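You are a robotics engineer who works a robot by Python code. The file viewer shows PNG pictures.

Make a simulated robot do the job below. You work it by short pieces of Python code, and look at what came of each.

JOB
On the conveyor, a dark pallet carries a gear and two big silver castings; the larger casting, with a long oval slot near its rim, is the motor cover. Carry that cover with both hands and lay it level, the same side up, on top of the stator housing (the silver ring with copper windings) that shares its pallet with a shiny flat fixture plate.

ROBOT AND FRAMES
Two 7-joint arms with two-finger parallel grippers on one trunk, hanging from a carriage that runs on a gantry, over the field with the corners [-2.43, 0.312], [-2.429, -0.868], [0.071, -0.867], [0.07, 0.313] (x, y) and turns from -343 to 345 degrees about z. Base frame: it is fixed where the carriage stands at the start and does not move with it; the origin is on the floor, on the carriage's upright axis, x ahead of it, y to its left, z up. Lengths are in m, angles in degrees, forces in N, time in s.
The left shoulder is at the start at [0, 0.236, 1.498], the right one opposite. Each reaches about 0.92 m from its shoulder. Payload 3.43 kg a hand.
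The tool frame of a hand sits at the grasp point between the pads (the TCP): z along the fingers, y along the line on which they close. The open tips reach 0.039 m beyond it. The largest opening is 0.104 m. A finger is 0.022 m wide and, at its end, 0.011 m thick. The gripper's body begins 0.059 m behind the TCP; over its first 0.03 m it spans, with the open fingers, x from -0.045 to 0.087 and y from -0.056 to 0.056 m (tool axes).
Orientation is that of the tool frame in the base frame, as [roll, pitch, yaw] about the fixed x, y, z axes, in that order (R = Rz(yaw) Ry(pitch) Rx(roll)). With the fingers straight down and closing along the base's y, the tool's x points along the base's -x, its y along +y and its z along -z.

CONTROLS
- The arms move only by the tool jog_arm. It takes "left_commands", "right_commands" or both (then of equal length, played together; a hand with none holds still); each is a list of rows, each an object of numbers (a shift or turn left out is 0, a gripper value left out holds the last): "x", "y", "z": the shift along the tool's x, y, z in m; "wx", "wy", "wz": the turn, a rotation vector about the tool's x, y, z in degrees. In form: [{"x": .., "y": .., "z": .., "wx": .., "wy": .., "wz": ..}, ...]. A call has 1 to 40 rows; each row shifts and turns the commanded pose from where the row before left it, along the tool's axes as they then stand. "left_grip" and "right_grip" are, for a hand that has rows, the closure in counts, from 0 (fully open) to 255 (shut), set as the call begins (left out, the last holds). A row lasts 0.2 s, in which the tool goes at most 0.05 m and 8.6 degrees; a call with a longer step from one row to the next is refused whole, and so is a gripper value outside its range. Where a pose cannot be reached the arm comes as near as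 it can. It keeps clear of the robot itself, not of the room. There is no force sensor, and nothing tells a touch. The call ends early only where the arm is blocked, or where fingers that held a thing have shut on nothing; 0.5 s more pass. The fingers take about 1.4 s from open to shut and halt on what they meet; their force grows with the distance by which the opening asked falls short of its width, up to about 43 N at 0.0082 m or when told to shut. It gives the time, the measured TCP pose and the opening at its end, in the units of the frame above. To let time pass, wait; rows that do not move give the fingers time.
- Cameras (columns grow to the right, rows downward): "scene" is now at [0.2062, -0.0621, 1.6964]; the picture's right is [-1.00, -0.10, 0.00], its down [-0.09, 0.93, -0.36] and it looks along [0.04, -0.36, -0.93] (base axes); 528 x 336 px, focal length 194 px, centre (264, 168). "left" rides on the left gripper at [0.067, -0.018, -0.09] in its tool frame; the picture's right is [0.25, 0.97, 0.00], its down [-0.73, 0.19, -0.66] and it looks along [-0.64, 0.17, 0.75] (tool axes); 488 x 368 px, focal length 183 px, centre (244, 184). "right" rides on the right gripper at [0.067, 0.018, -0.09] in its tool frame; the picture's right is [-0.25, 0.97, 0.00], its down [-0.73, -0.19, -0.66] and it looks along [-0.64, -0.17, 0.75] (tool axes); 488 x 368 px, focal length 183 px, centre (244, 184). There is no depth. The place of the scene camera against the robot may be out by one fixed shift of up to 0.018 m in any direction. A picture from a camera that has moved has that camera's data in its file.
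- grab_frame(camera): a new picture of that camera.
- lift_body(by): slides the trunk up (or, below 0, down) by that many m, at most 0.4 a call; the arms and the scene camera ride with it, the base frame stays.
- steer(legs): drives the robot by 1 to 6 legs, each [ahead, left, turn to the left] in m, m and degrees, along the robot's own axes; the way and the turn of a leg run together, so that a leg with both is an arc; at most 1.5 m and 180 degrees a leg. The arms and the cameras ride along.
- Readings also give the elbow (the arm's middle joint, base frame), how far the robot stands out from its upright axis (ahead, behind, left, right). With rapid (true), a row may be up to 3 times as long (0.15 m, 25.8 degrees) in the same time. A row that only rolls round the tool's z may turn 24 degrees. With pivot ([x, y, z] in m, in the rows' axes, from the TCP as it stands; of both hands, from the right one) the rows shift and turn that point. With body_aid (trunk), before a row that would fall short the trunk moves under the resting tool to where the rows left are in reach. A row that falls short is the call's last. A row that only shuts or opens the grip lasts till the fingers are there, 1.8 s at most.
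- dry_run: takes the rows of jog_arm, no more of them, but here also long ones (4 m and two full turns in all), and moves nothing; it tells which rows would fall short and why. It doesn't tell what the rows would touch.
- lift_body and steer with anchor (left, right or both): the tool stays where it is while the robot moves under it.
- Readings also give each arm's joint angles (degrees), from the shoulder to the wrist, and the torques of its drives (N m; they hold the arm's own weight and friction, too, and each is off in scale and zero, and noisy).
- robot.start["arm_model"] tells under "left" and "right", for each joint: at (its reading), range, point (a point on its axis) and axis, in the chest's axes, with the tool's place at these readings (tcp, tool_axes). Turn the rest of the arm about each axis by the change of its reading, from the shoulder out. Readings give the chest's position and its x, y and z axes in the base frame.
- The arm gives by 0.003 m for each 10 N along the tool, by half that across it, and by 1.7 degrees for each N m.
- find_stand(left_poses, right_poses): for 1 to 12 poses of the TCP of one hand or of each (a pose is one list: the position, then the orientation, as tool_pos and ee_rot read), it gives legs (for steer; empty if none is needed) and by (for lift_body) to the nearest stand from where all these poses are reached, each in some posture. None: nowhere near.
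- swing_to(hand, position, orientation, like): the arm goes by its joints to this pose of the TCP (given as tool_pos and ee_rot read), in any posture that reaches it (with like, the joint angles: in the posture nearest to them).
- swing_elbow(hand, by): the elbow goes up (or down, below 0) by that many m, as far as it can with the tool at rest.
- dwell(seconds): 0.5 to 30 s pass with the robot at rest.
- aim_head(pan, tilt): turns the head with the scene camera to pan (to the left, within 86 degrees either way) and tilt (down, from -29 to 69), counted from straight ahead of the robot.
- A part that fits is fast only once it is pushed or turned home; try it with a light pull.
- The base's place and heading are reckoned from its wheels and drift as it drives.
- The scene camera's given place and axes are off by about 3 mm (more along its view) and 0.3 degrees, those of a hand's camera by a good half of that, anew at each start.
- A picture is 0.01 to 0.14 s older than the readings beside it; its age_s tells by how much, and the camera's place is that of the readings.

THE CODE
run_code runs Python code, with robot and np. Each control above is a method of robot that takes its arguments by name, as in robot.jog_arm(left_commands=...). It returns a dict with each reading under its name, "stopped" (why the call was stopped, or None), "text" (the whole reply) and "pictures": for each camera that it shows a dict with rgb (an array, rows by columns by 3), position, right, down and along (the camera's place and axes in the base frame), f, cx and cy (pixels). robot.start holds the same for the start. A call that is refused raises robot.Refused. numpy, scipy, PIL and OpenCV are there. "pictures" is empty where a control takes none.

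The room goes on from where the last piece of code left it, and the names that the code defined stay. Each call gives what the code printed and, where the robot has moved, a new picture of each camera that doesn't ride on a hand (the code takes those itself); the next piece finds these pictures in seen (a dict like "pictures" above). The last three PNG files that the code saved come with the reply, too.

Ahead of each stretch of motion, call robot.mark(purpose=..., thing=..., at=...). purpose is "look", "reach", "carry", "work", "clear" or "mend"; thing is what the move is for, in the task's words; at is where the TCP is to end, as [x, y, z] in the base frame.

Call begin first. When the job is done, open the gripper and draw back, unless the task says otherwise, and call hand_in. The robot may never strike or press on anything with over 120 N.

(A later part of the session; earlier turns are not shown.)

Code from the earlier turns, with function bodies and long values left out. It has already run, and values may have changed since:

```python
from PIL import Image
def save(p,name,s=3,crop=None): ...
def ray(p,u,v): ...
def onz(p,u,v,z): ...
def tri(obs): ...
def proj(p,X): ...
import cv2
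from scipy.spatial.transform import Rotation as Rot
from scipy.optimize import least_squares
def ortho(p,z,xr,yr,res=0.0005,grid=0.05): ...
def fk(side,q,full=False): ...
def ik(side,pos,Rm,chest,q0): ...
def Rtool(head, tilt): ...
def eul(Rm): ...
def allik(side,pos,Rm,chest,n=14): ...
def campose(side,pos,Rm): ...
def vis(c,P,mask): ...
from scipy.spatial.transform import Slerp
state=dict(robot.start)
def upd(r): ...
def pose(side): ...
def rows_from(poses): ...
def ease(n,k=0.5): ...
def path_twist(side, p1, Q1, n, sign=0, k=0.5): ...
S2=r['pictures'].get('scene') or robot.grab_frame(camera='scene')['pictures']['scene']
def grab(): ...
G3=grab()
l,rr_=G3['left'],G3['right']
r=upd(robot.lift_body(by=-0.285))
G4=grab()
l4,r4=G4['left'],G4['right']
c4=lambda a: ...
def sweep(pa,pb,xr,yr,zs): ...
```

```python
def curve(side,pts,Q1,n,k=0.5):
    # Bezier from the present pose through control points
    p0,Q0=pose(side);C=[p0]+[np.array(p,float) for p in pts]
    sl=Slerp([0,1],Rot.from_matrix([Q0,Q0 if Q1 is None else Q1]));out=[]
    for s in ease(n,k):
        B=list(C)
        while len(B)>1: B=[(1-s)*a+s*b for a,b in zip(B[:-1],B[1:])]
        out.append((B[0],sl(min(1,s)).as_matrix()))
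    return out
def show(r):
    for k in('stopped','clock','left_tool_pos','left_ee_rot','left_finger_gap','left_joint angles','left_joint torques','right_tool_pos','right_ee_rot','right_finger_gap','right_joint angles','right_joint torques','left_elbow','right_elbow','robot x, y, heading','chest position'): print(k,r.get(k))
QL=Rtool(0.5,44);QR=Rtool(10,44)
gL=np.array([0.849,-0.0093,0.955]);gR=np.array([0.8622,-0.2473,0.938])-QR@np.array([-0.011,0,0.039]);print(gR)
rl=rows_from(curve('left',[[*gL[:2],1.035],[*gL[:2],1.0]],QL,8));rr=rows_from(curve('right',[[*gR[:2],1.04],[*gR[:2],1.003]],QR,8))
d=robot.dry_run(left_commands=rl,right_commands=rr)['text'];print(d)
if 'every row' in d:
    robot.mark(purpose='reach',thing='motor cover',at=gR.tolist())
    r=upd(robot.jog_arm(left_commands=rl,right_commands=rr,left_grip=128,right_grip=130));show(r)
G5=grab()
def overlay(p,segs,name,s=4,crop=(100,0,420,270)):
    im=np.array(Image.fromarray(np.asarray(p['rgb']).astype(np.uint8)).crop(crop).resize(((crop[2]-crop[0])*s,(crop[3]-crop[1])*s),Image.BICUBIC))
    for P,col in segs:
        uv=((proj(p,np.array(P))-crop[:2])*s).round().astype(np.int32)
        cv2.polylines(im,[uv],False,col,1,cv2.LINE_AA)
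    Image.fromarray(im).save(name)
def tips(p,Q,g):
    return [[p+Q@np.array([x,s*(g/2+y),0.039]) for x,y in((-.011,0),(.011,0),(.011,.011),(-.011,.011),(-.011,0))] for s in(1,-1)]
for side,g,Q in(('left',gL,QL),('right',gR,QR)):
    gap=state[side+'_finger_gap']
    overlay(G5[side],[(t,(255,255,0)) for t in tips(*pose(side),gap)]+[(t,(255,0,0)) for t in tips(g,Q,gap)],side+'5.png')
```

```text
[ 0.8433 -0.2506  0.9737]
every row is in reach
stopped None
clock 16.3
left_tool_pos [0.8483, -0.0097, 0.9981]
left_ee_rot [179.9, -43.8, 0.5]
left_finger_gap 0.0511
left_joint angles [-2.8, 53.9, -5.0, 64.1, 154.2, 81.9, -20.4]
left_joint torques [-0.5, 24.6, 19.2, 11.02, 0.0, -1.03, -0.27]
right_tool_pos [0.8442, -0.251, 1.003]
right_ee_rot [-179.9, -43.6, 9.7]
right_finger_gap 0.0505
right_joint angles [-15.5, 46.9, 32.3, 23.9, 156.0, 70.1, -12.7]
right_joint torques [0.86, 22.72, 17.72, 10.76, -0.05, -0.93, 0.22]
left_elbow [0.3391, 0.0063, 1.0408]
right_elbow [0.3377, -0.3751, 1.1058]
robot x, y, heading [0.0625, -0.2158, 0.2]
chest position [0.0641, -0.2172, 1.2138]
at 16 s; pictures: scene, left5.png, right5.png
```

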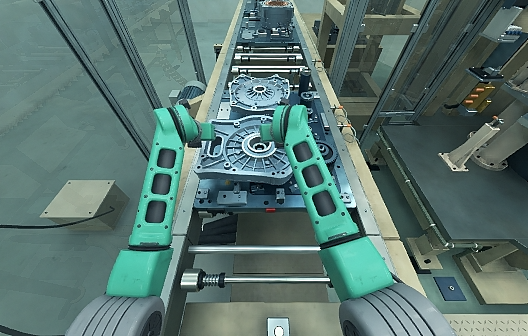

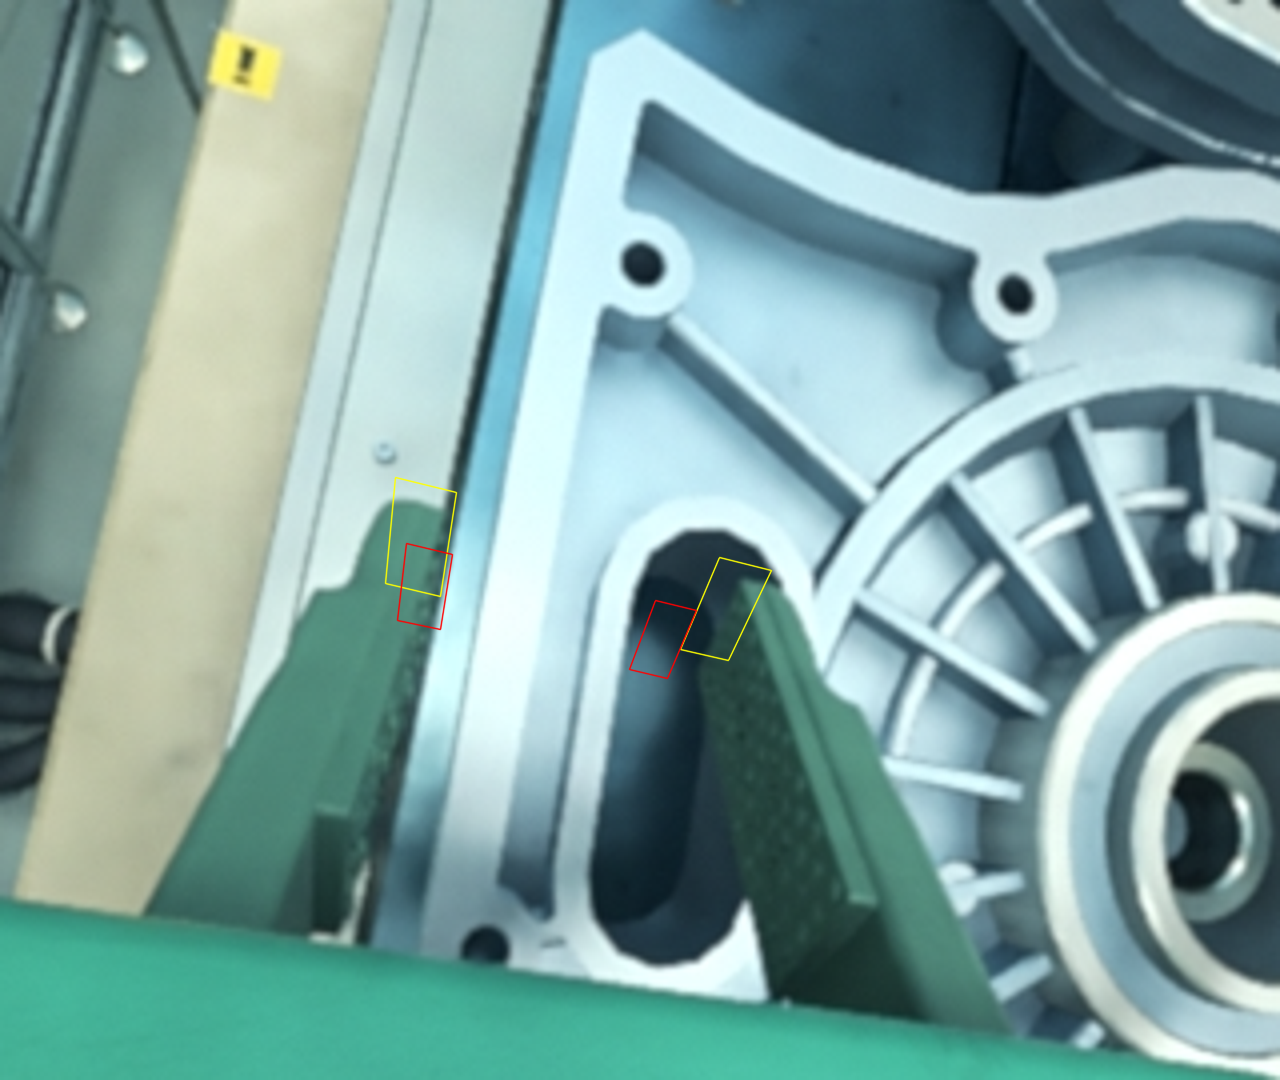

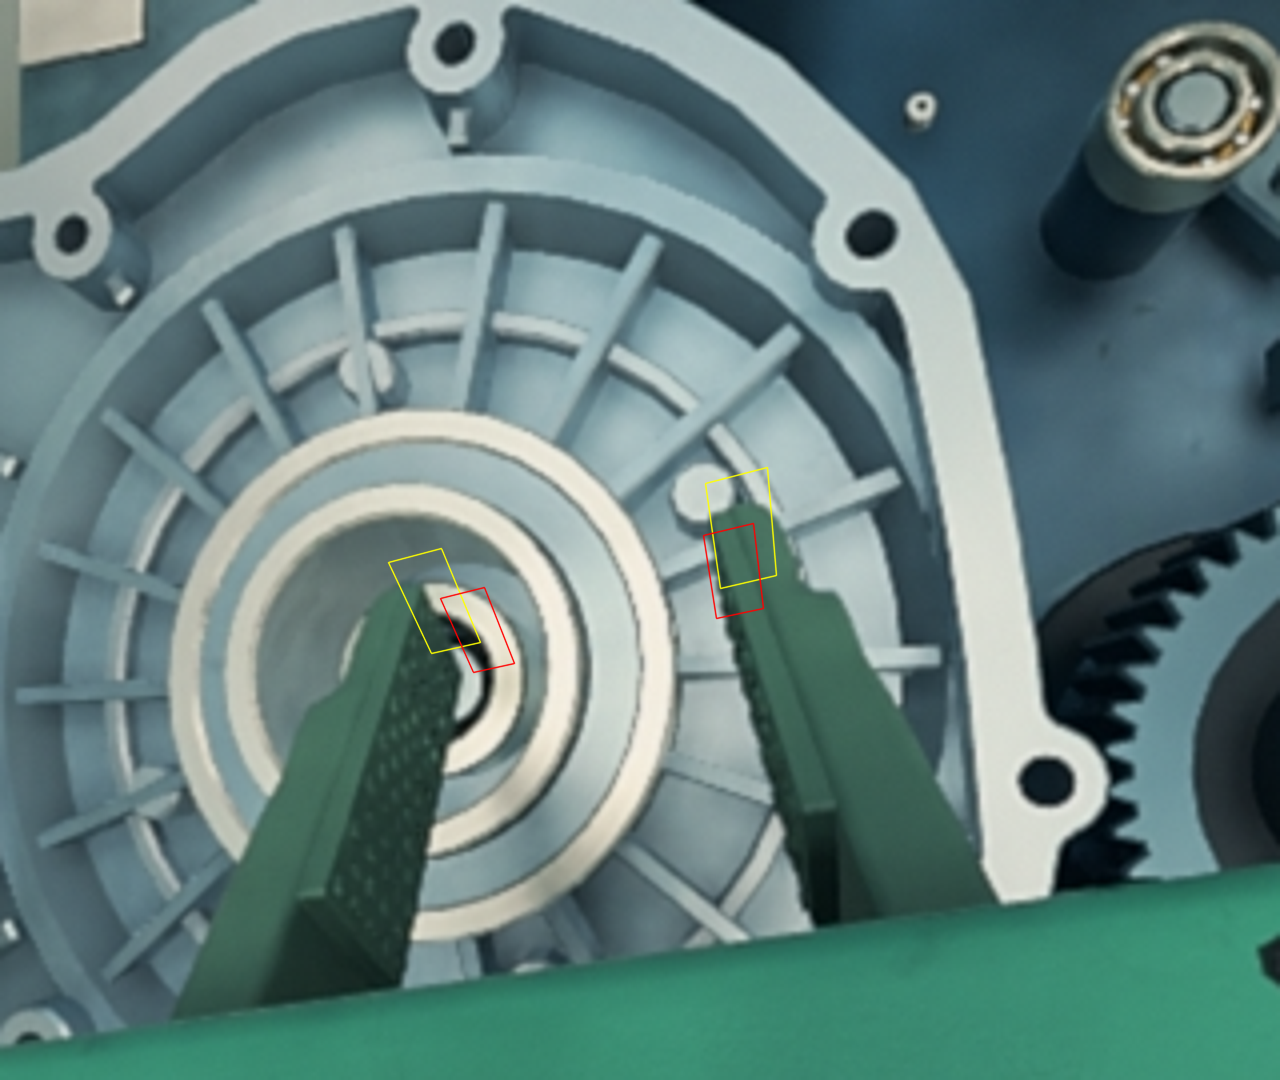

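```python
def padpt(side,p,u,v,y):
    pp,Q=pose(side);o,d=ray(p,u,v);o=Q.T@(o-pp);d=Q.T@d
    return o+d*(y-o[1])/d[1]
r5,l5=G5['right'],G5['left']
for a in [(420,585),(457,672),(325,897),(400,985)]: print('R half',padpt('right',r5,*c4(a),-0.0505/2))
for a in [(305,592),(348,668),(155,868),(240,945)]: print('R open',padpt('right',r5,*c4(a),-0.1044/2))
for a in [(742,580),(700,668),(857,903),(778,1000)]: print('L half',padpt('left',l5,*c4(a),0.0511/2))
for a in [(862,590),(811,662),(1022,872),(930,955)]: print('L open',padpt('left',l5,*c4(a),0.1041/2))
for n,a,b in [('fr',(553,394),(872,235)),('rboss',(680,798),(1046,782)),('far',(255,246),(454,44)),('rib0 out',(620,705),(939,657)),('rib1 out',(590,572),(897,477)),('boss',(449,584),(702,490)),('rib4 out',(298,361),(496,204))]:
    print(n,tri([(r4,*c4(a)),(r5,*c4(b))]))
Image.fromarray(ortho(r5,0.952,(0.78,0.94),(-0.35,-0.12),0.0002,0.01)).save('o0.png')
Image.fromarray(ortho(r5,0.941,(0.78,0.94),(-0.35,-0.12),0.0002,0.01)).save('o1.png')
save(l5,'l5.png',6,(300,100,488,290))
```

```text
R half [ 0.0137 -0.0253  0.0203]
R half [-0.0043 -0.0253  0.0192]
R half [ 0.0128 -0.0253 -0.0432]
R half [-0.0062 -0.0253 -0.0426]
R open [ 0.0114 -0.0522  0.0338]
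R open [-0.007  -0.0522  0.0336]
R open [ 0.0111 -0.0522 -0.0326]
R open [-0.0076 -0.0522 -0.0318]
L half [0.0153 0.0255 0.0226]
L half [-0.0046  0.0255  0.0235]
L half [ 0.0156  0.0255 -0.0451]
L half [-0.0035  0.0255 -0.0455]
L open [0.0145 0.052  0.0321]
L open [-0.005   0.052   0.0353]
L open [ 0.0138  0.052  -0.0345]
L open [-0.0057  0.052  -0.0339]
fr (array([ 0.9455, -0.3068,  0.9505]), [0.00019987160519737505, 0.0001998716051972438])
rboss (array([ 0.8273, -0.3372,  0.9505]), [0.00011833216886435097, 0.00011833216886415803])
far (array([ 1.007 , -0.2127,  0.9497]), [0.0001423011822184335, 0.00014230118221890265])
rib0 out (array([ 0.8549, -0.3207,  0.9401]), [0.0001627400996350378, 0.00016274009963517815])
rib1 out (array([ 0.896 , -0.3134,  0.939 ]), [0.0006180446996045931, 0.000618044699604474])
boss (array([ 0.8958, -0.2696,  0.9413]), [0.0005950541540630908, 0.0005950541540631092])
rib4 out (array([ 0.9753, -0.2193,  0.9379]), [0.00023966882144892584, 0.00023966882144874972])
at 16 s; pictures: o0.png, o1.png, l5.png
```

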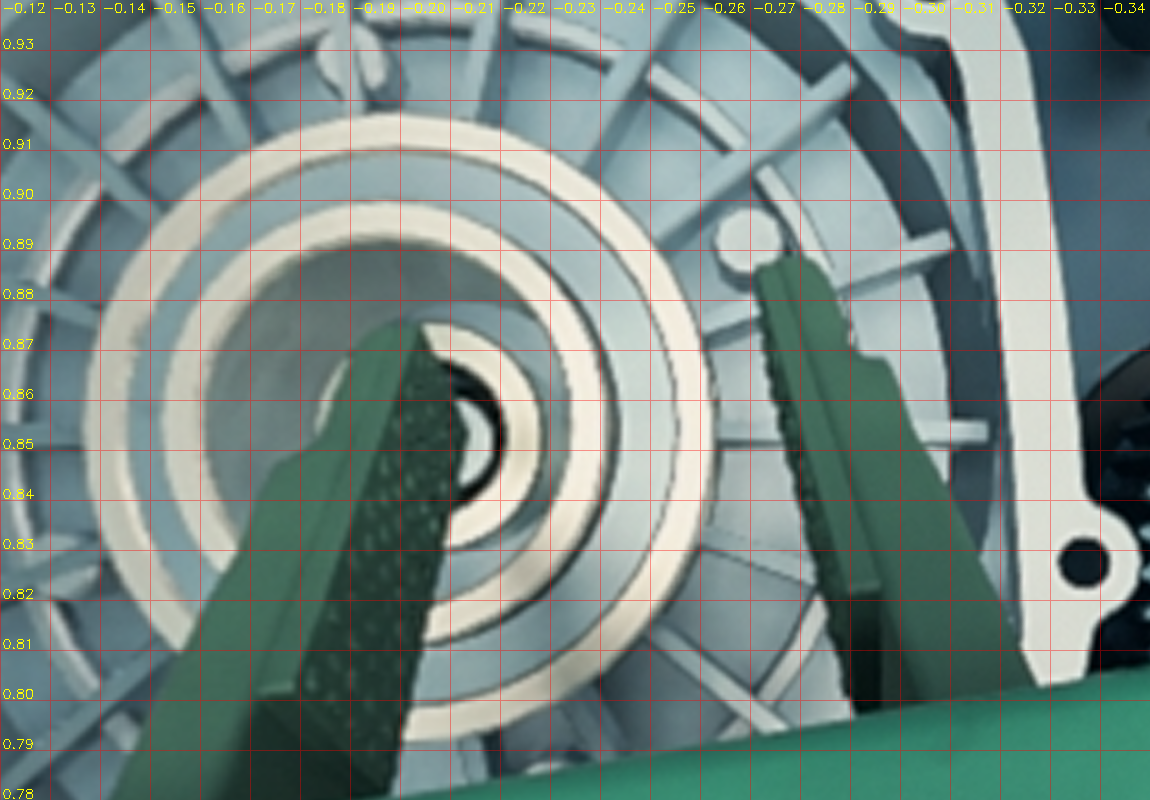

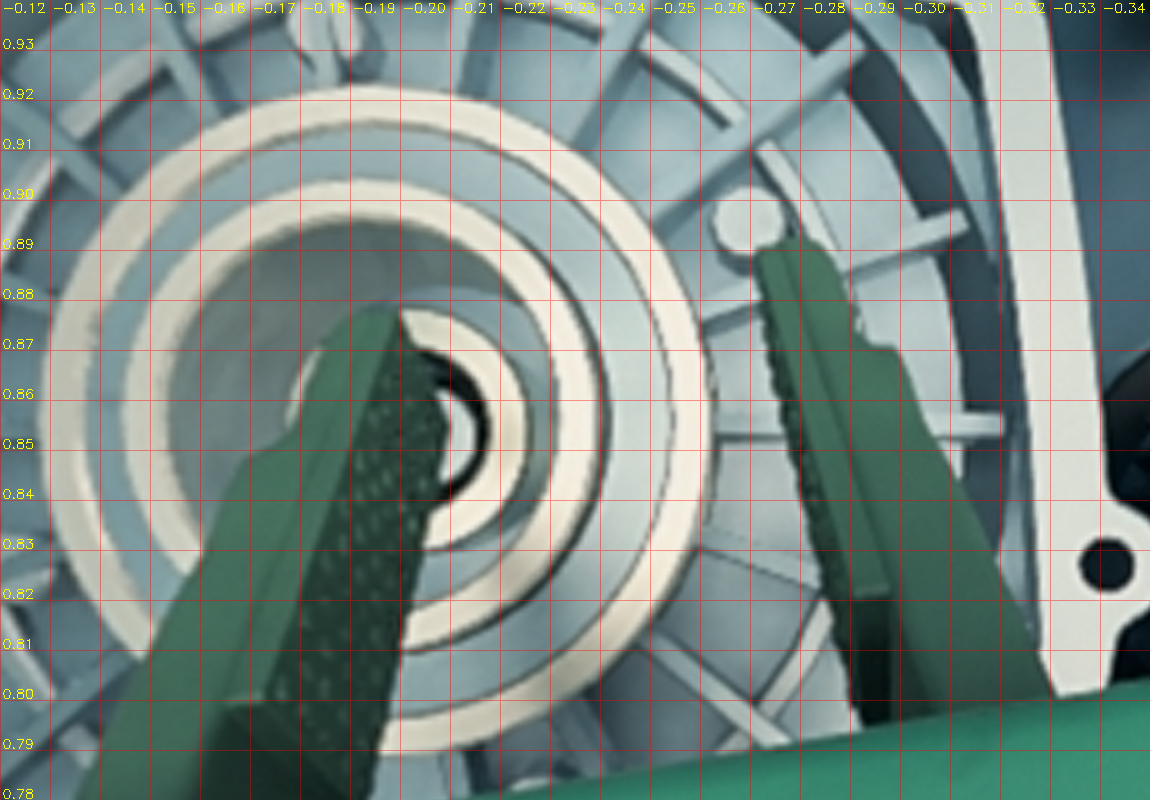

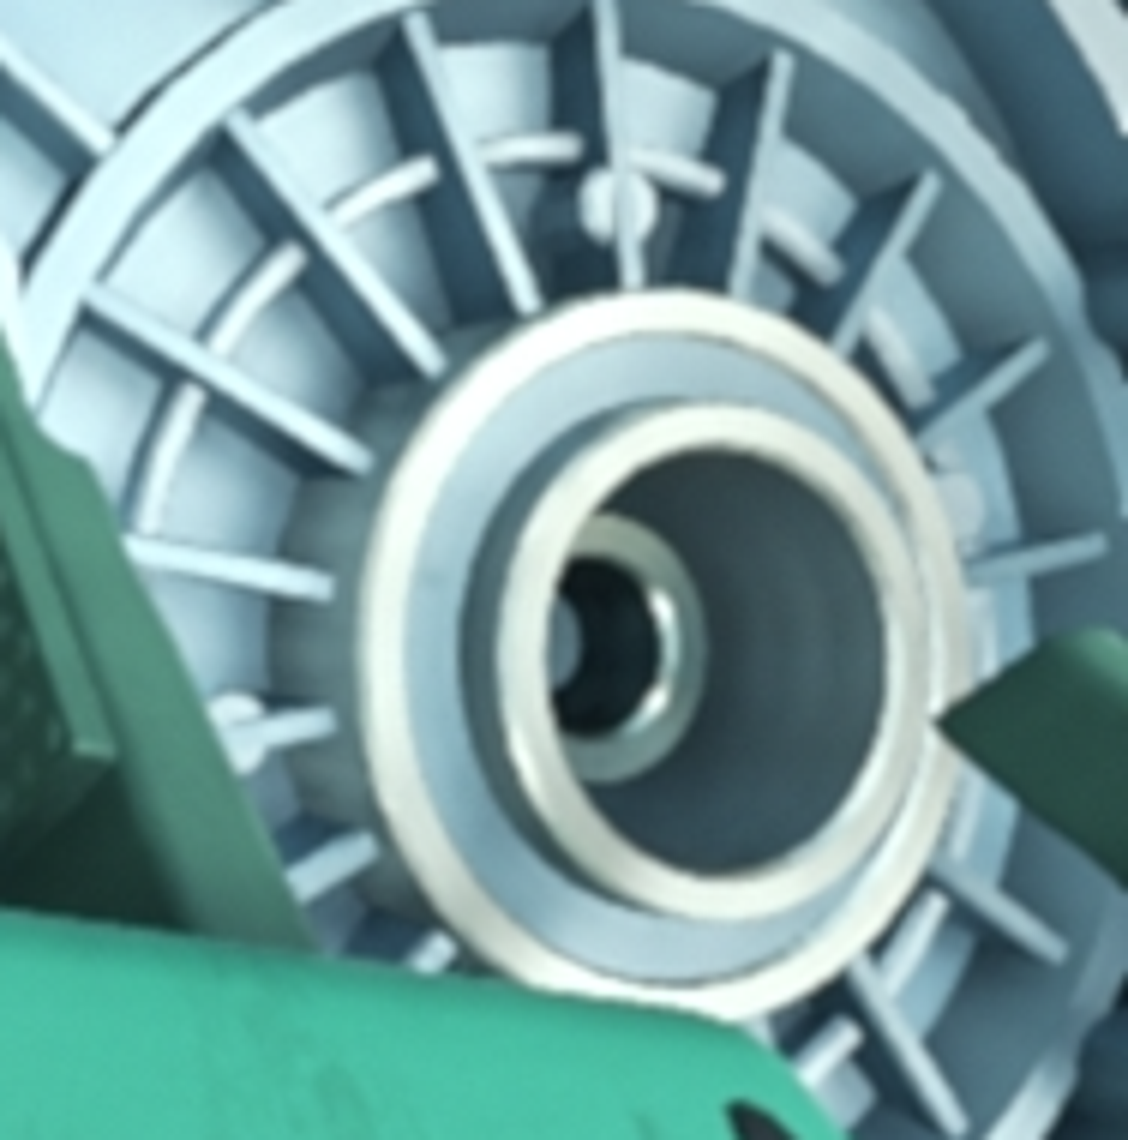

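```python
save(r5,'r5.png',10,(170,110,320,260));save(l5,'l5.png',10,(170,110,330,260))
pp,Q=pose('right')
o,d=ray(l5,300+935/6,100+718/6);o=Q.T@(o-pp);d=Q.T@d
for y in(-0.025,-0.036): print(o+d*(y-o[1])/d[1])
overlay(l5,[(t,(255,255,0)) for t in tips(pp,Q,0.0505)],'x.png',10,(420,170,488,270))
for s,p in(('right',r5),('left',l5)):
    pp,Q=pose(s);print(Q.T@(p['position']-pp),Q.T@p['along'],p['f'],p['cx'],p['cy'])
```

```text
[-0.0125 -0.025   0.0301]
[-0.0072 -0.036   0.0261]
[ 0.067   0.0161 -0.0898] [-0.6356 -0.167   0.7538] 182.6 244.0 184.0
[ 0.0684 -0.018  -0.0905] [-0.634   0.1652  0.7555] 182.6 244.0 184.0
at 16 s; pictures: r5.png, l5.png, x.png
```

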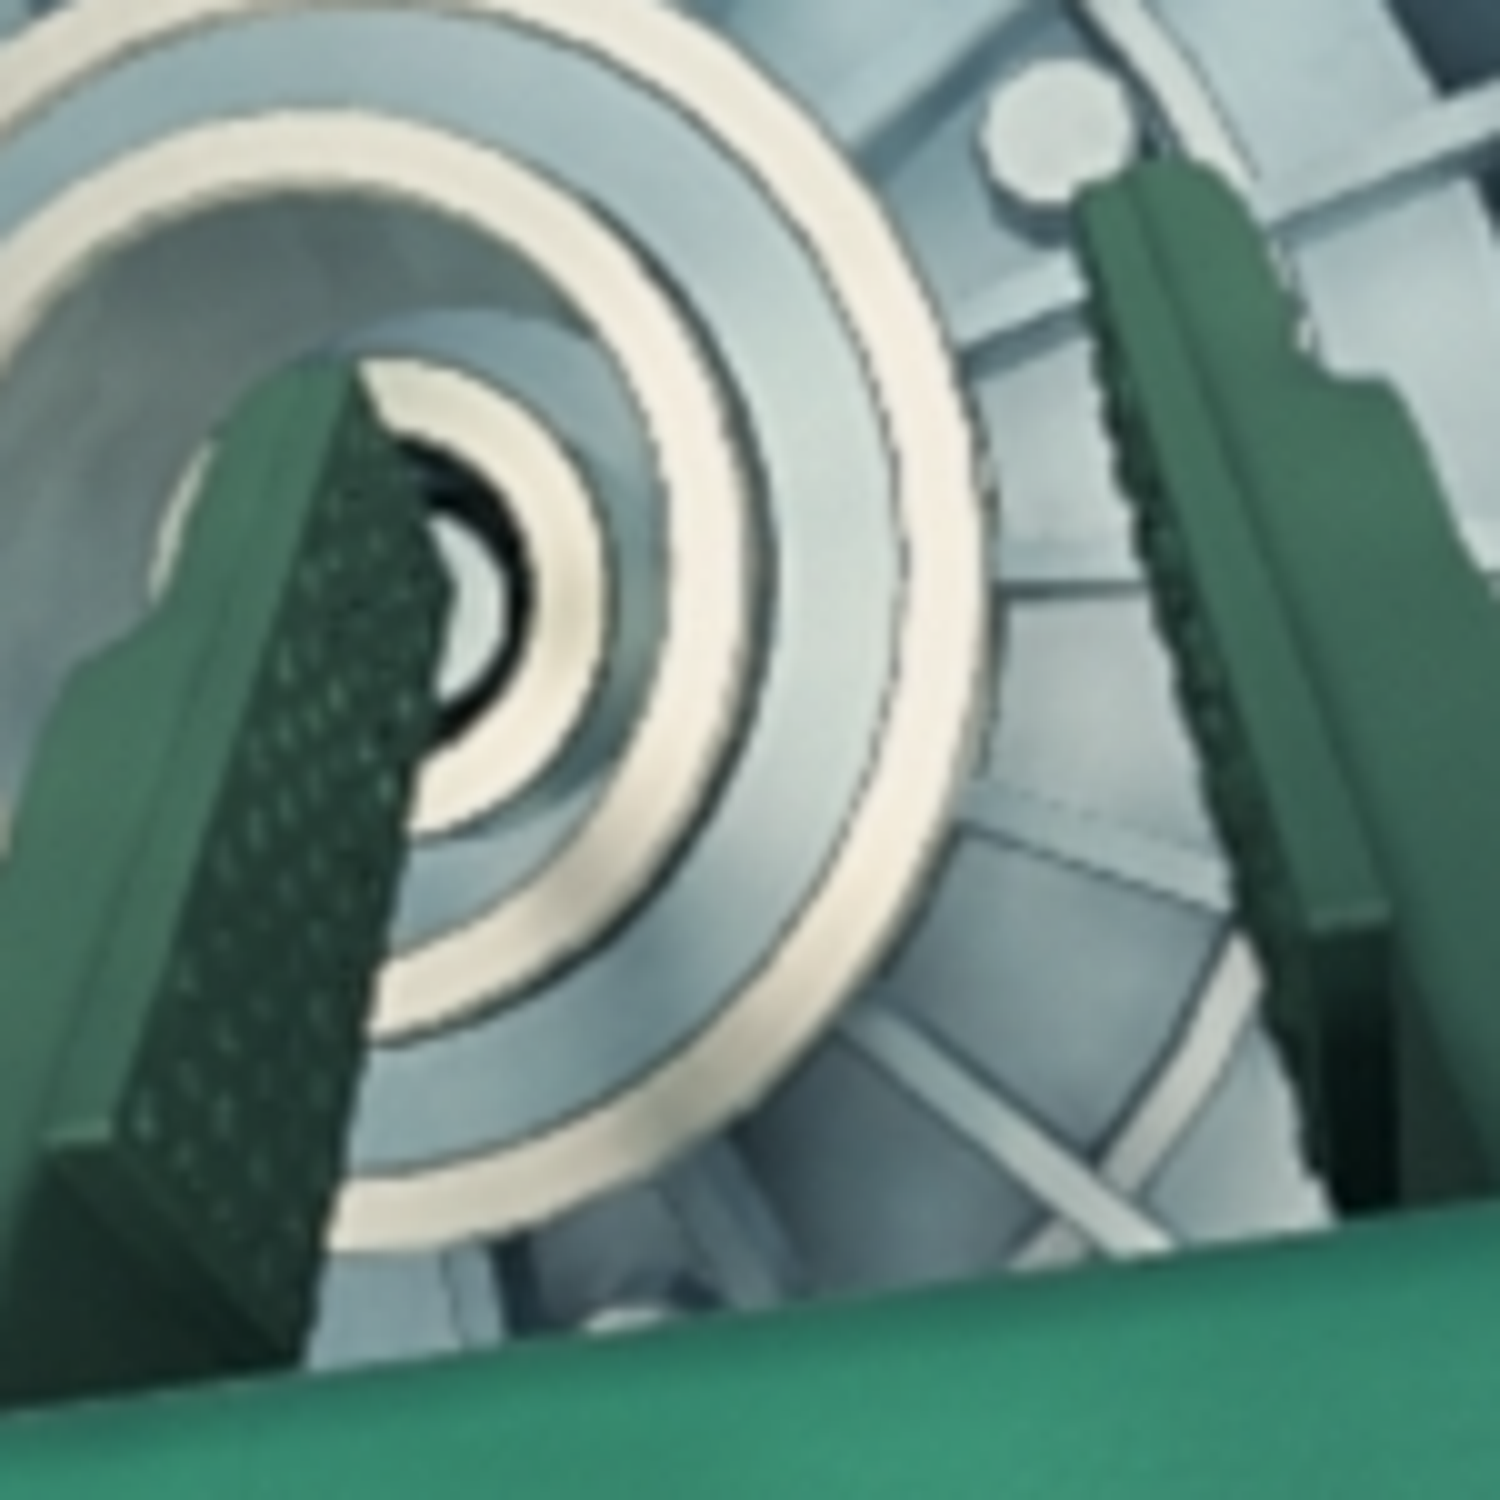

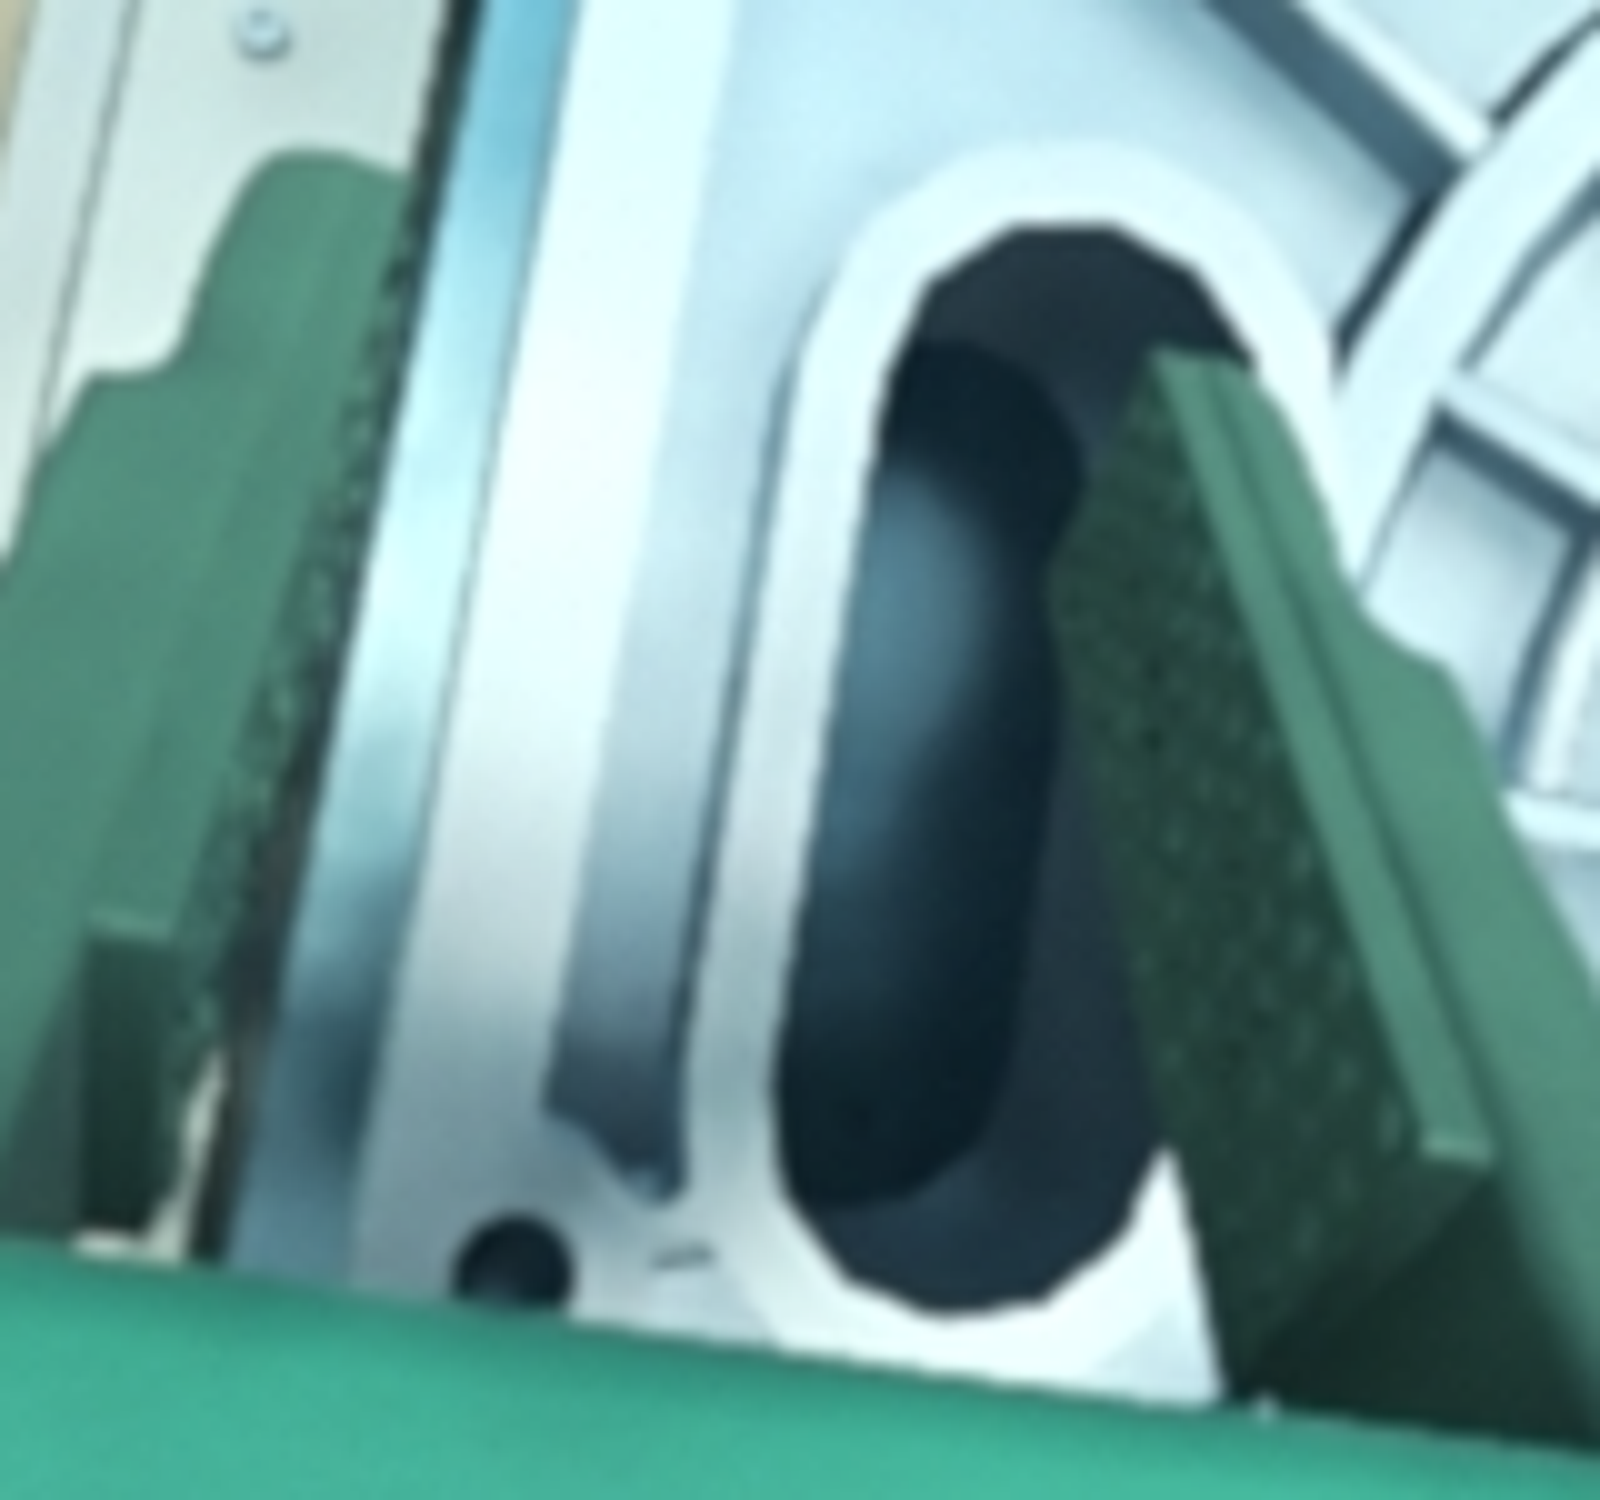

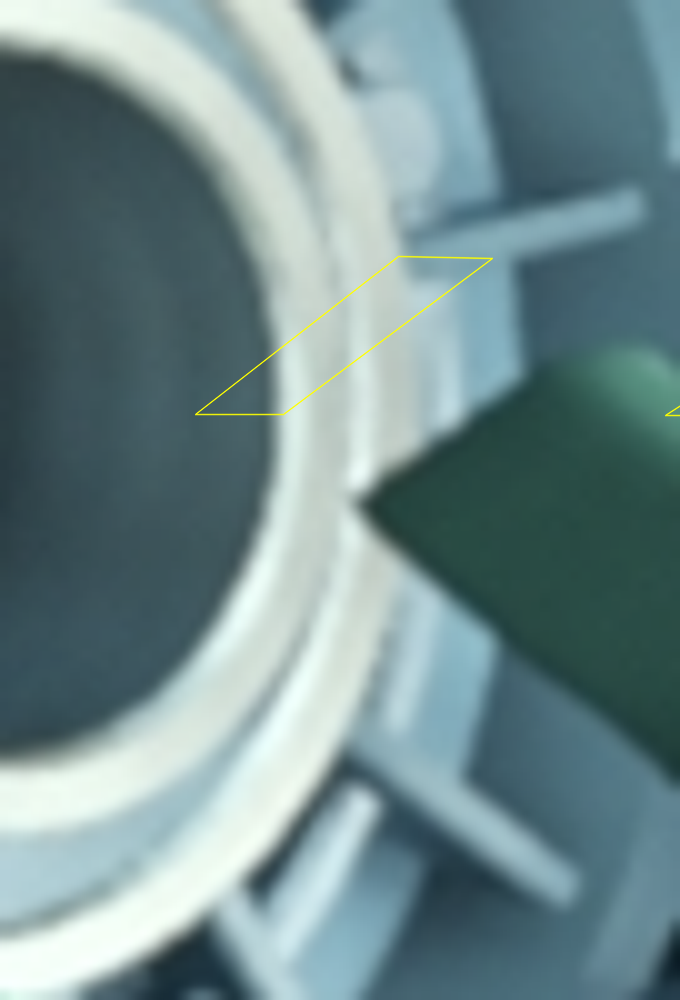

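```python
def fit_tip(side,p,a,b,gap):
    pp,Q=pose(side)
    f=lambda v:np.r_[proj(p,pp+Q@np.array([v[0],v[1]-gap/2,v[2]]))-a,proj(p,pp+Q@np.array([v[0],v[1]+gap/2,v[2]]))-b]
    s=least_squares(f,[0.01,0,0.03]);return s.x,s.fun.round(1)
c10=lambda a:(170+a[0]/10,110+a[1]/10)
print(fit_tip('right',r5,c10((357,362)),c10((1072,192)),0.0505))
print(fit_tip('right',r5,c4((305,592)),c4((853,452)),0.1044))
print(fit_tip('right',r5,c10((115,1135)),c10((1310,922)),0.0505))
print(fit_tip('right',r5,c4((155,868)),c4((1042,695)),0.1044))
print(fit_tip('left',l5,c10((412,180)),c10((1152,350)),0.0511))
print(fit_tip('left',l5,c4((297,450)),c4((862,590)),0.1041))
# hub circles from the three close views
def fit_circle(obs,x0):
    def f(v):
        return [np.linalg.norm(onz(p,u,w,v[2])[:2]-v[:2])-v[3] for p,u,w in obs]
    s=least_squares(f,x0);return s.x,np.abs(s.fun).max()
c6=lambda a:(300+a[0]/6,100+a[1]/6)
print('outer',fit_circle([(l5,*c6(a)) for a in[(357,640),(660,288),(680,1020),(860,360)]]+[(r5,*c4(a)) for a in[(168,680),(420,408),(676,660),(430,940)]],[0.855,-0.2,0.952,0.06]))
print('bore',fit_circle([(l5,*c6(a)) for a in[(543,660),(720,448),(887,660),(720,878)]]+[(r5,*c4(a)) for a in[(256,670),(410,514),(547,660)]],[0.855,-0.2,0.957,0.04]))
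o,d=ray(l5,*c6((335,720)));print('rib in',o+d*(-0.1385-o[1])/d[1])
o,d=ray(l5,*c6((268,660)));print('floor',o+d*(-0.1388-o[1])/d[1])
```

```text
(array([ 0.0114, -0.0012,  0.0248]), array([ 0. ,  0.1, -0. , -0.1]))
(array([ 0.0104, -0.0016,  0.037 ]), array([-0.1, -0.6,  0.1,  0.5]))
(array([ 0.0117, -0.001 , -0.0416]), array([-0.1, -0.5,  0.1,  0.5]))
(array([ 0.0102, -0.0016, -0.0309]), array([-0.2, -1.2,  0.2,  1. ]))
(array([ 0.015 , -0.0003,  0.0222]), array([ 0.1, -0.4, -0.1,  0.4]))
(array([0.0144, 0.0002, 0.0325]), array([-0. ,  0.1,  0. , -0.1]))
outer (array([ 0.856 , -0.2   ,  0.9531,  0.0637]), np.float64(0.002916269784419709))
bore (array([ 0.8547, -0.2004,  0.9589,  0.0356]), np.float64(0.0007976964546046947))
rib in [ 0.8329 -0.1385  0.948 ]
floor [ 0.8412 -0.1388  0.9302]
at 16 s; pictures: none, as the robot has not moved
```

```python
gL=np.array([0.857,-0.0093,0.947]);gR=np.array([0.855,-0.249,0.961])
robot.mark(purpose='reach',thing='motor cover',at=gR.tolist())
def go(pl,pr,n,k=0.5,Ql=None,Qr=None,**kw):
    return upd(robot.jog_arm(left_commands=rows_from(curve('left',pl,Ql,n,k)),right_commands=rows_from(curve('right',pr,Qr,n,k)),**kw))
a=gL+[0,0,0.015];b=gR+[0,0,0.010]
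r=go([a+[0,0,0.015],a],[b+[0,0,0.015],b],4);show(r)
e1=pose('left')[0]-a;e2=pose('right')[0]-b;print(e1,e2)
if not r['stopped'] and e1[2]<0.003 and e2[2]<0.003:
    r=go([gL],[gR],3);show(r);print(pose('left')[0]-gL,pose('right')[0]-gR)
G6=grab()
save(G6['left'],'l6.png',3,(100,0,488,290));save(G6['right'],'r6.png',3,(0,0,420,290))
```

```text
stopped None
clock 17.6
left_tool_pos [0.8571, -0.0082, 0.9629]
left_ee_rot [179.9, -43.8, 0.5]
left_finger_gap 0.0511
left_joint angles [-2.7, 54.3, -6.8, 60.2, 156.5, 75.4, -17.9]
left_joint torques [-0.32, 24.45, 19.6, 11.27, -0.17, -0.94, -0.31]
right_tool_pos [0.8545, -0.2486, 0.9716]
right_ee_rot [-179.9, -43.6, 9.7]
right_finger_gap 0.0505
right_joint angles [-15.4, 50.8, 25.7, 21.6, 157.8, 64.2, -10.4]
right_joint torques [0.84, 23.11, 17.77, 11.0, -0.02, -0.94, 0.22]
left_elbow [0.3381, 0.0068, 1.0386]
right_elbow [0.3478, -0.3753, 1.111]
robot x, y, heading [0.0625, -0.2158, 0.2]
chest position [0.0643, -0.2172, 1.2138]
[0.0001 0.0011 0.0009] [-0.0005  0.0004  0.0006]
stopped None
clock 18.6
left_tool_pos [0.858, -0.0096, 0.9465]
left_ee_rot [179.9, -43.8, 0.5]
left_finger_gap 0.0511
left_joint angles [-2.8, 53.9, -7.3, 59.3, 157.2, 73.0, -16.9]
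left_joint torques [-0.6, 25.16, 19.14, 10.55, 0.02, -1.14, -0.36]
right_tool_pos [0.8545, -0.2485, 0.9672]
right_ee_rot [179.3, -44.4, 10.5]
right_finger_gap 0.0505
right_joint angles [-15.4, 50.1, 25.6, 22.1, 157.8, 62.8, -10.3]
right_joint torques [1.24, 17.86, 13.09, 7.35, 0.27, -0.23, 0.27]
left_elbow [0.3384, 0.0036, 1.0329]
right_elbow [0.3435, -0.3736, 1.1033]
robot x, y, heading [0.0625, -0.2158, 0.2]
chest position [0.0645, -0.2173, 1.2138]
[ 0.001  -0.0003 -0.0005] [-0.0005  0.0005  0.0062]
at 19 s; pictures: scene, l6.png, r6.png
```

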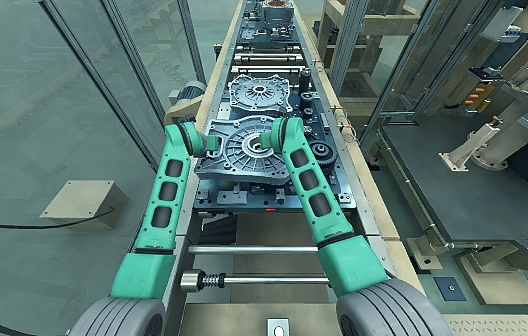

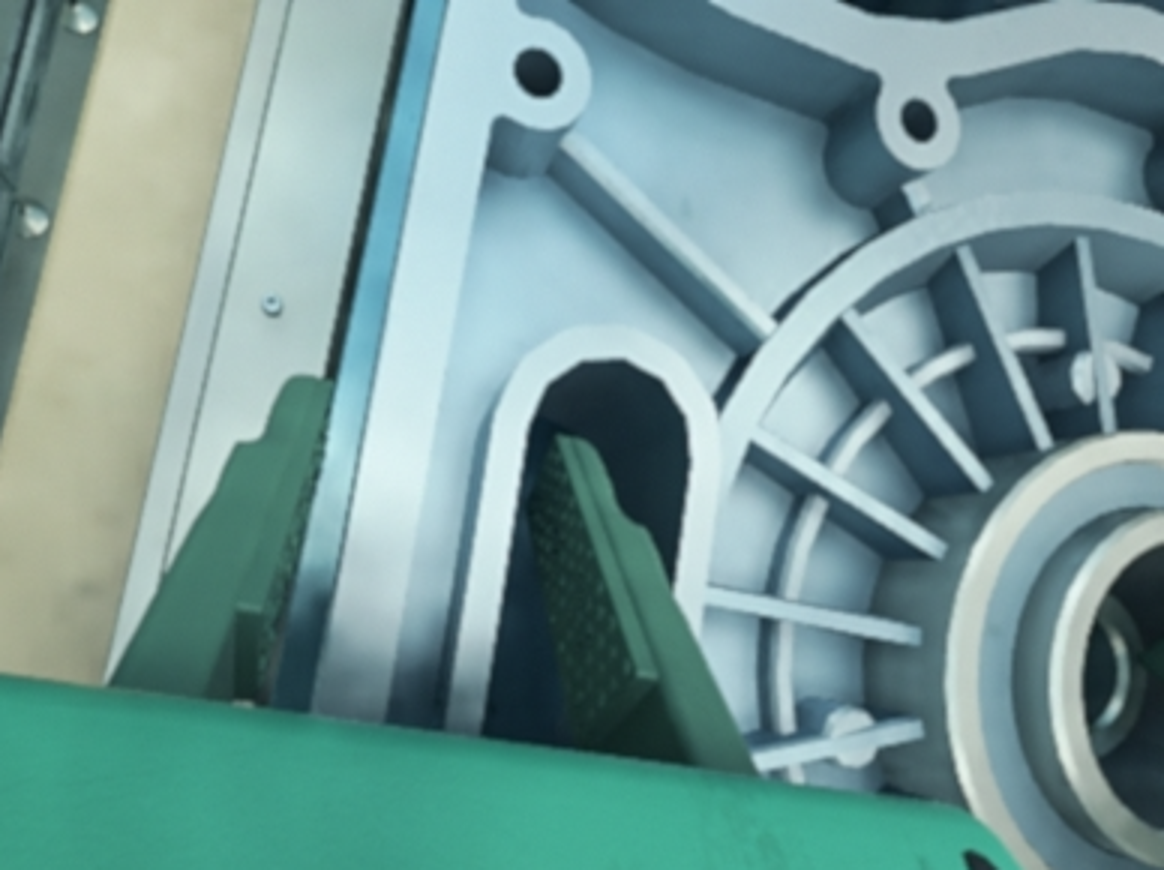

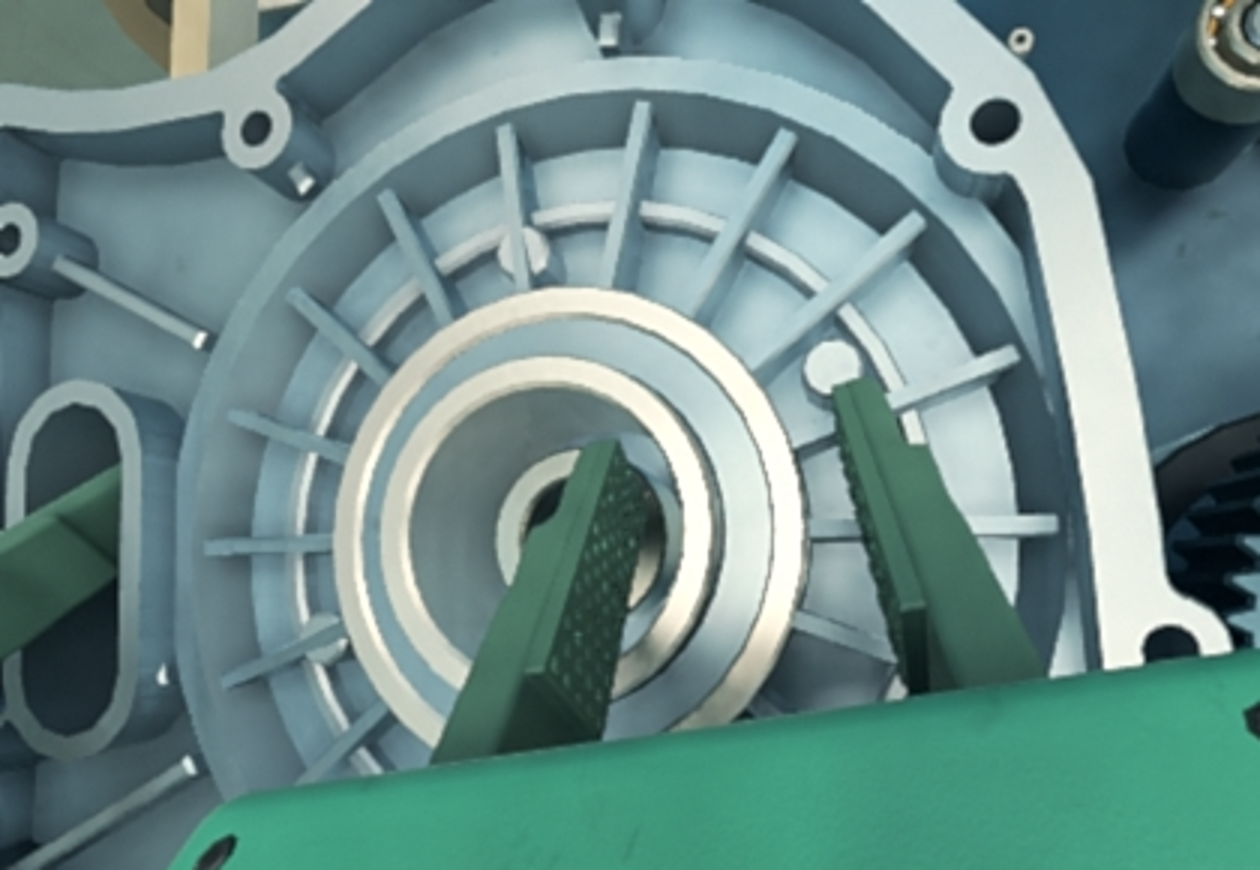

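```python
r=upd(robot.jog_arm(left_commands=[{}],right_commands=[{}],left_grip=255,right_grip=255));show(r)
G7=grab()
save(G7['left'],'l7.png',3,(100,0,488,290));save(G7['right'],'r7.png',3,(0,0,420,290))
```

```text
stopped None
clock 20.2
left_tool_pos [0.8588, -0.0081, 0.9462]
left_ee_rot [180.0, -43.9, 0.3]
left_finger_gap 0.0324
left_joint angles [-2.7, 54.1, -7.4, 59.0, 157.5, 72.8, -17.0]
left_joint torques [-2.52, 25.12, 19.73, 11.21, 0.26, -0.71, -0.21]
right_tool_pos [0.8567, -0.2463, 0.9648]
right_ee_rot [179.5, -44.2, 11.3]
right_finger_gap 0.0333
right_joint angles [-15.3, 50.5, 25.1, 21.8, 158.8, 62.6, -11.4]
right_joint torques [3.38, 20.22, 14.15, 8.02, -0.74, -0.17, 0.66]
left_elbow [0.3365, 0.0074, 1.0344]
right_elbow [0.3451, -0.379, 1.1079]
robot x, y, heading [0.0625, -0.2158, 0.2]
chest position [0.0633, -0.2156, 1.214]
at 20 s; pictures: scene, l7.png, r7.png
```

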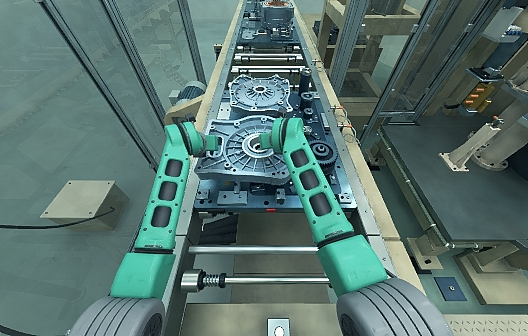

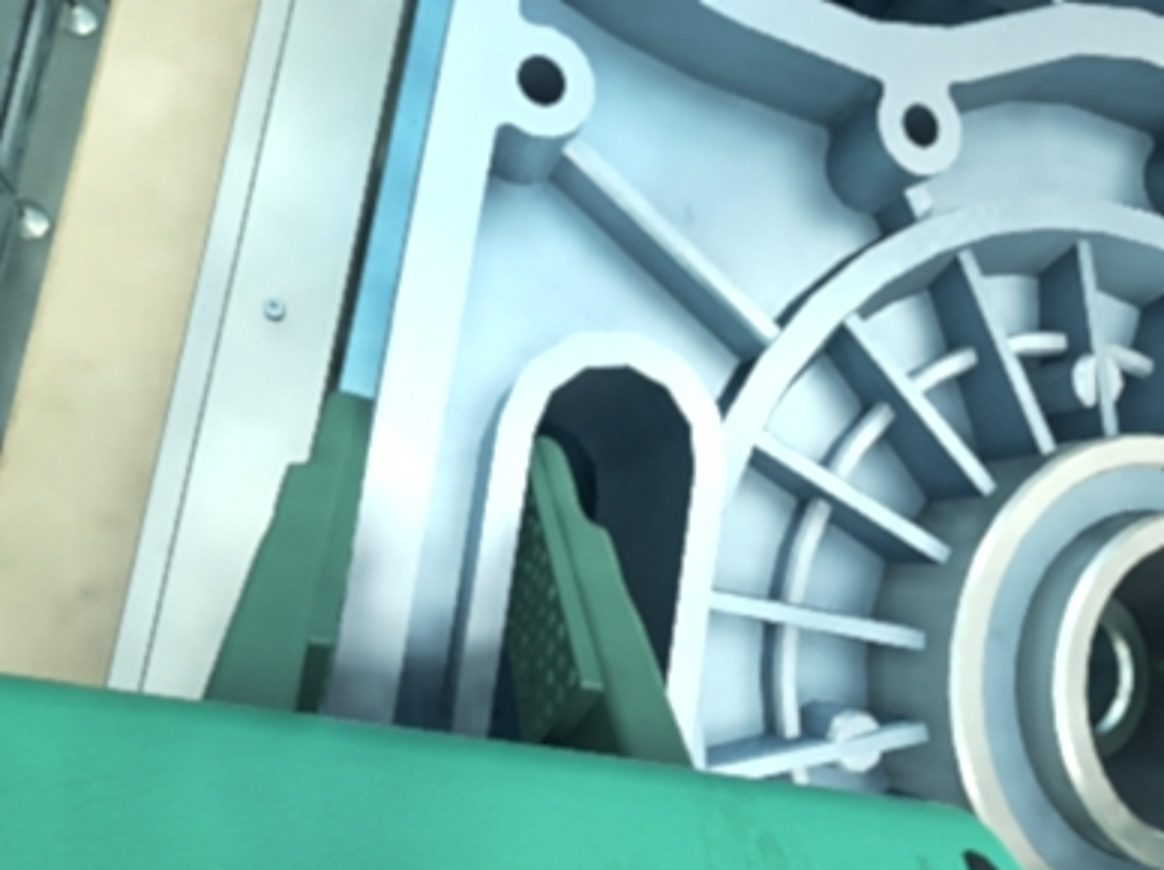

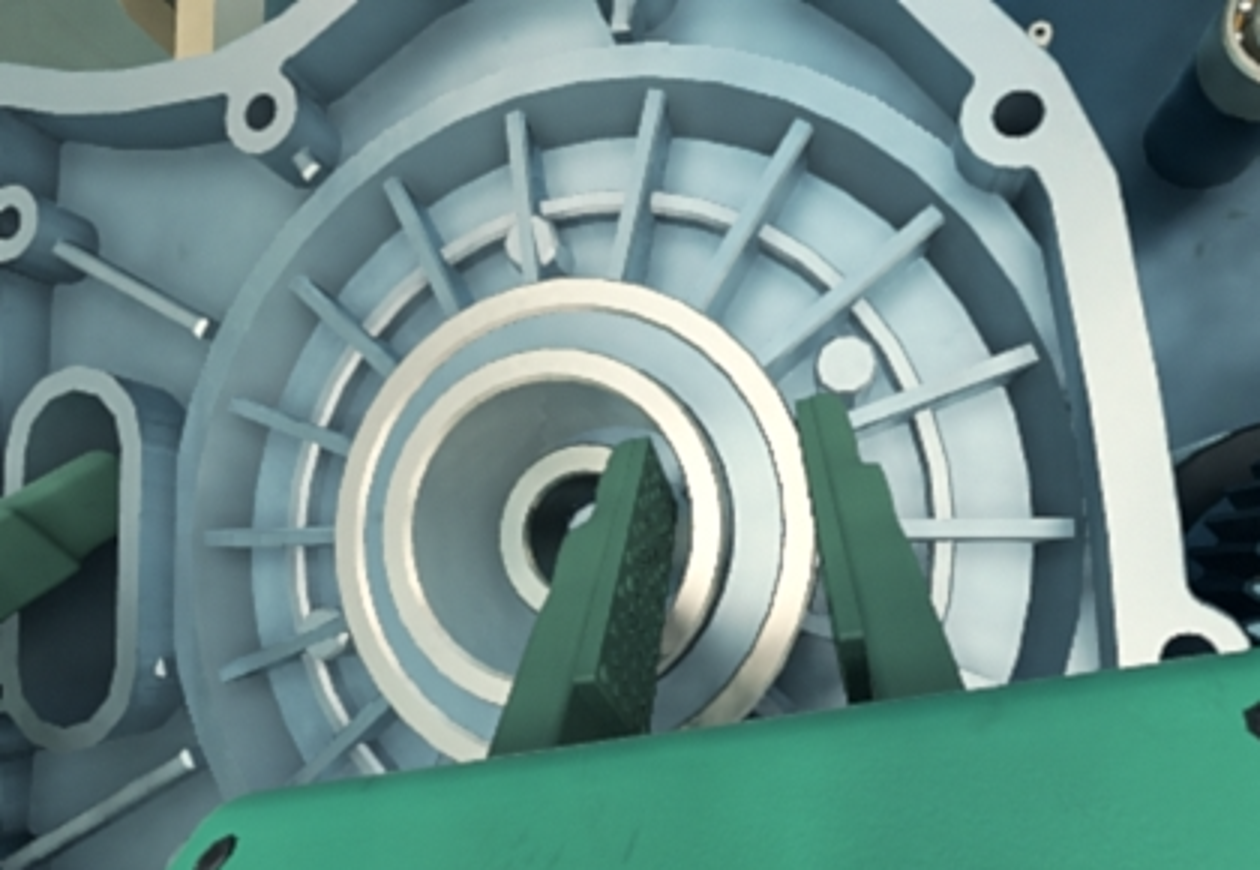

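```python
PL7,PR7=pose('left'),pose('right')
def shift(dl,dr,n,k=0.8,**kw):
    return go([pose('left')[0]+dl],[pose('right')[0]+dr],n,k,**kw)
robot.mark(purpose='carry',thing='motor cover',at=[-0.18,-0.38,1.08])
r=shift(np.array([0,0,0.03]),np.array([0,0,0.036]),5);show(r)
G8=grab()
save(G8['left'],'l8.png',3,(100,0,488,290));save(G8['right'],'r8.png',3,(0,0,420,290));save(G8['scene'],'s8.png',6,(170,80,370,230))
```

```text
stopped None
clock 21.7
left_tool_pos [0.856, -0.0114, 0.9753]
left_ee_rot [-179.3, -43.9, -0.5]
left_finger_gap 0.0324
left_joint angles [-2.8, 54.9, -5.7, 60.1, 155.8, 77.1, -19.1]
left_joint torques [0.47, 31.83, 26.0, 15.81, -0.08, -1.89, 0.15]
right_tool_pos [0.8496, -0.2481, 0.9909]
right_ee_rot [178.8, -42.6, 11.9]
right_finger_gap 0.0329
right_joint angles [-15.3, 51.9, 27.0, 21.5, 157.3, 67.8, -13.8]
right_joint torques [2.85, 39.04, 31.31, 20.03, -0.36, -3.31, 0.9]
left_elbow [0.344, 0.0056, 1.0422]
right_elbow [0.3471, -0.3765, 1.1222]
robot x, y, heading [0.0625, -0.2158, 0.2]
chest position [0.0615, -0.216, 1.214]
at 22 s; pictures: scene, l8.png, r8.png, s8.png
```

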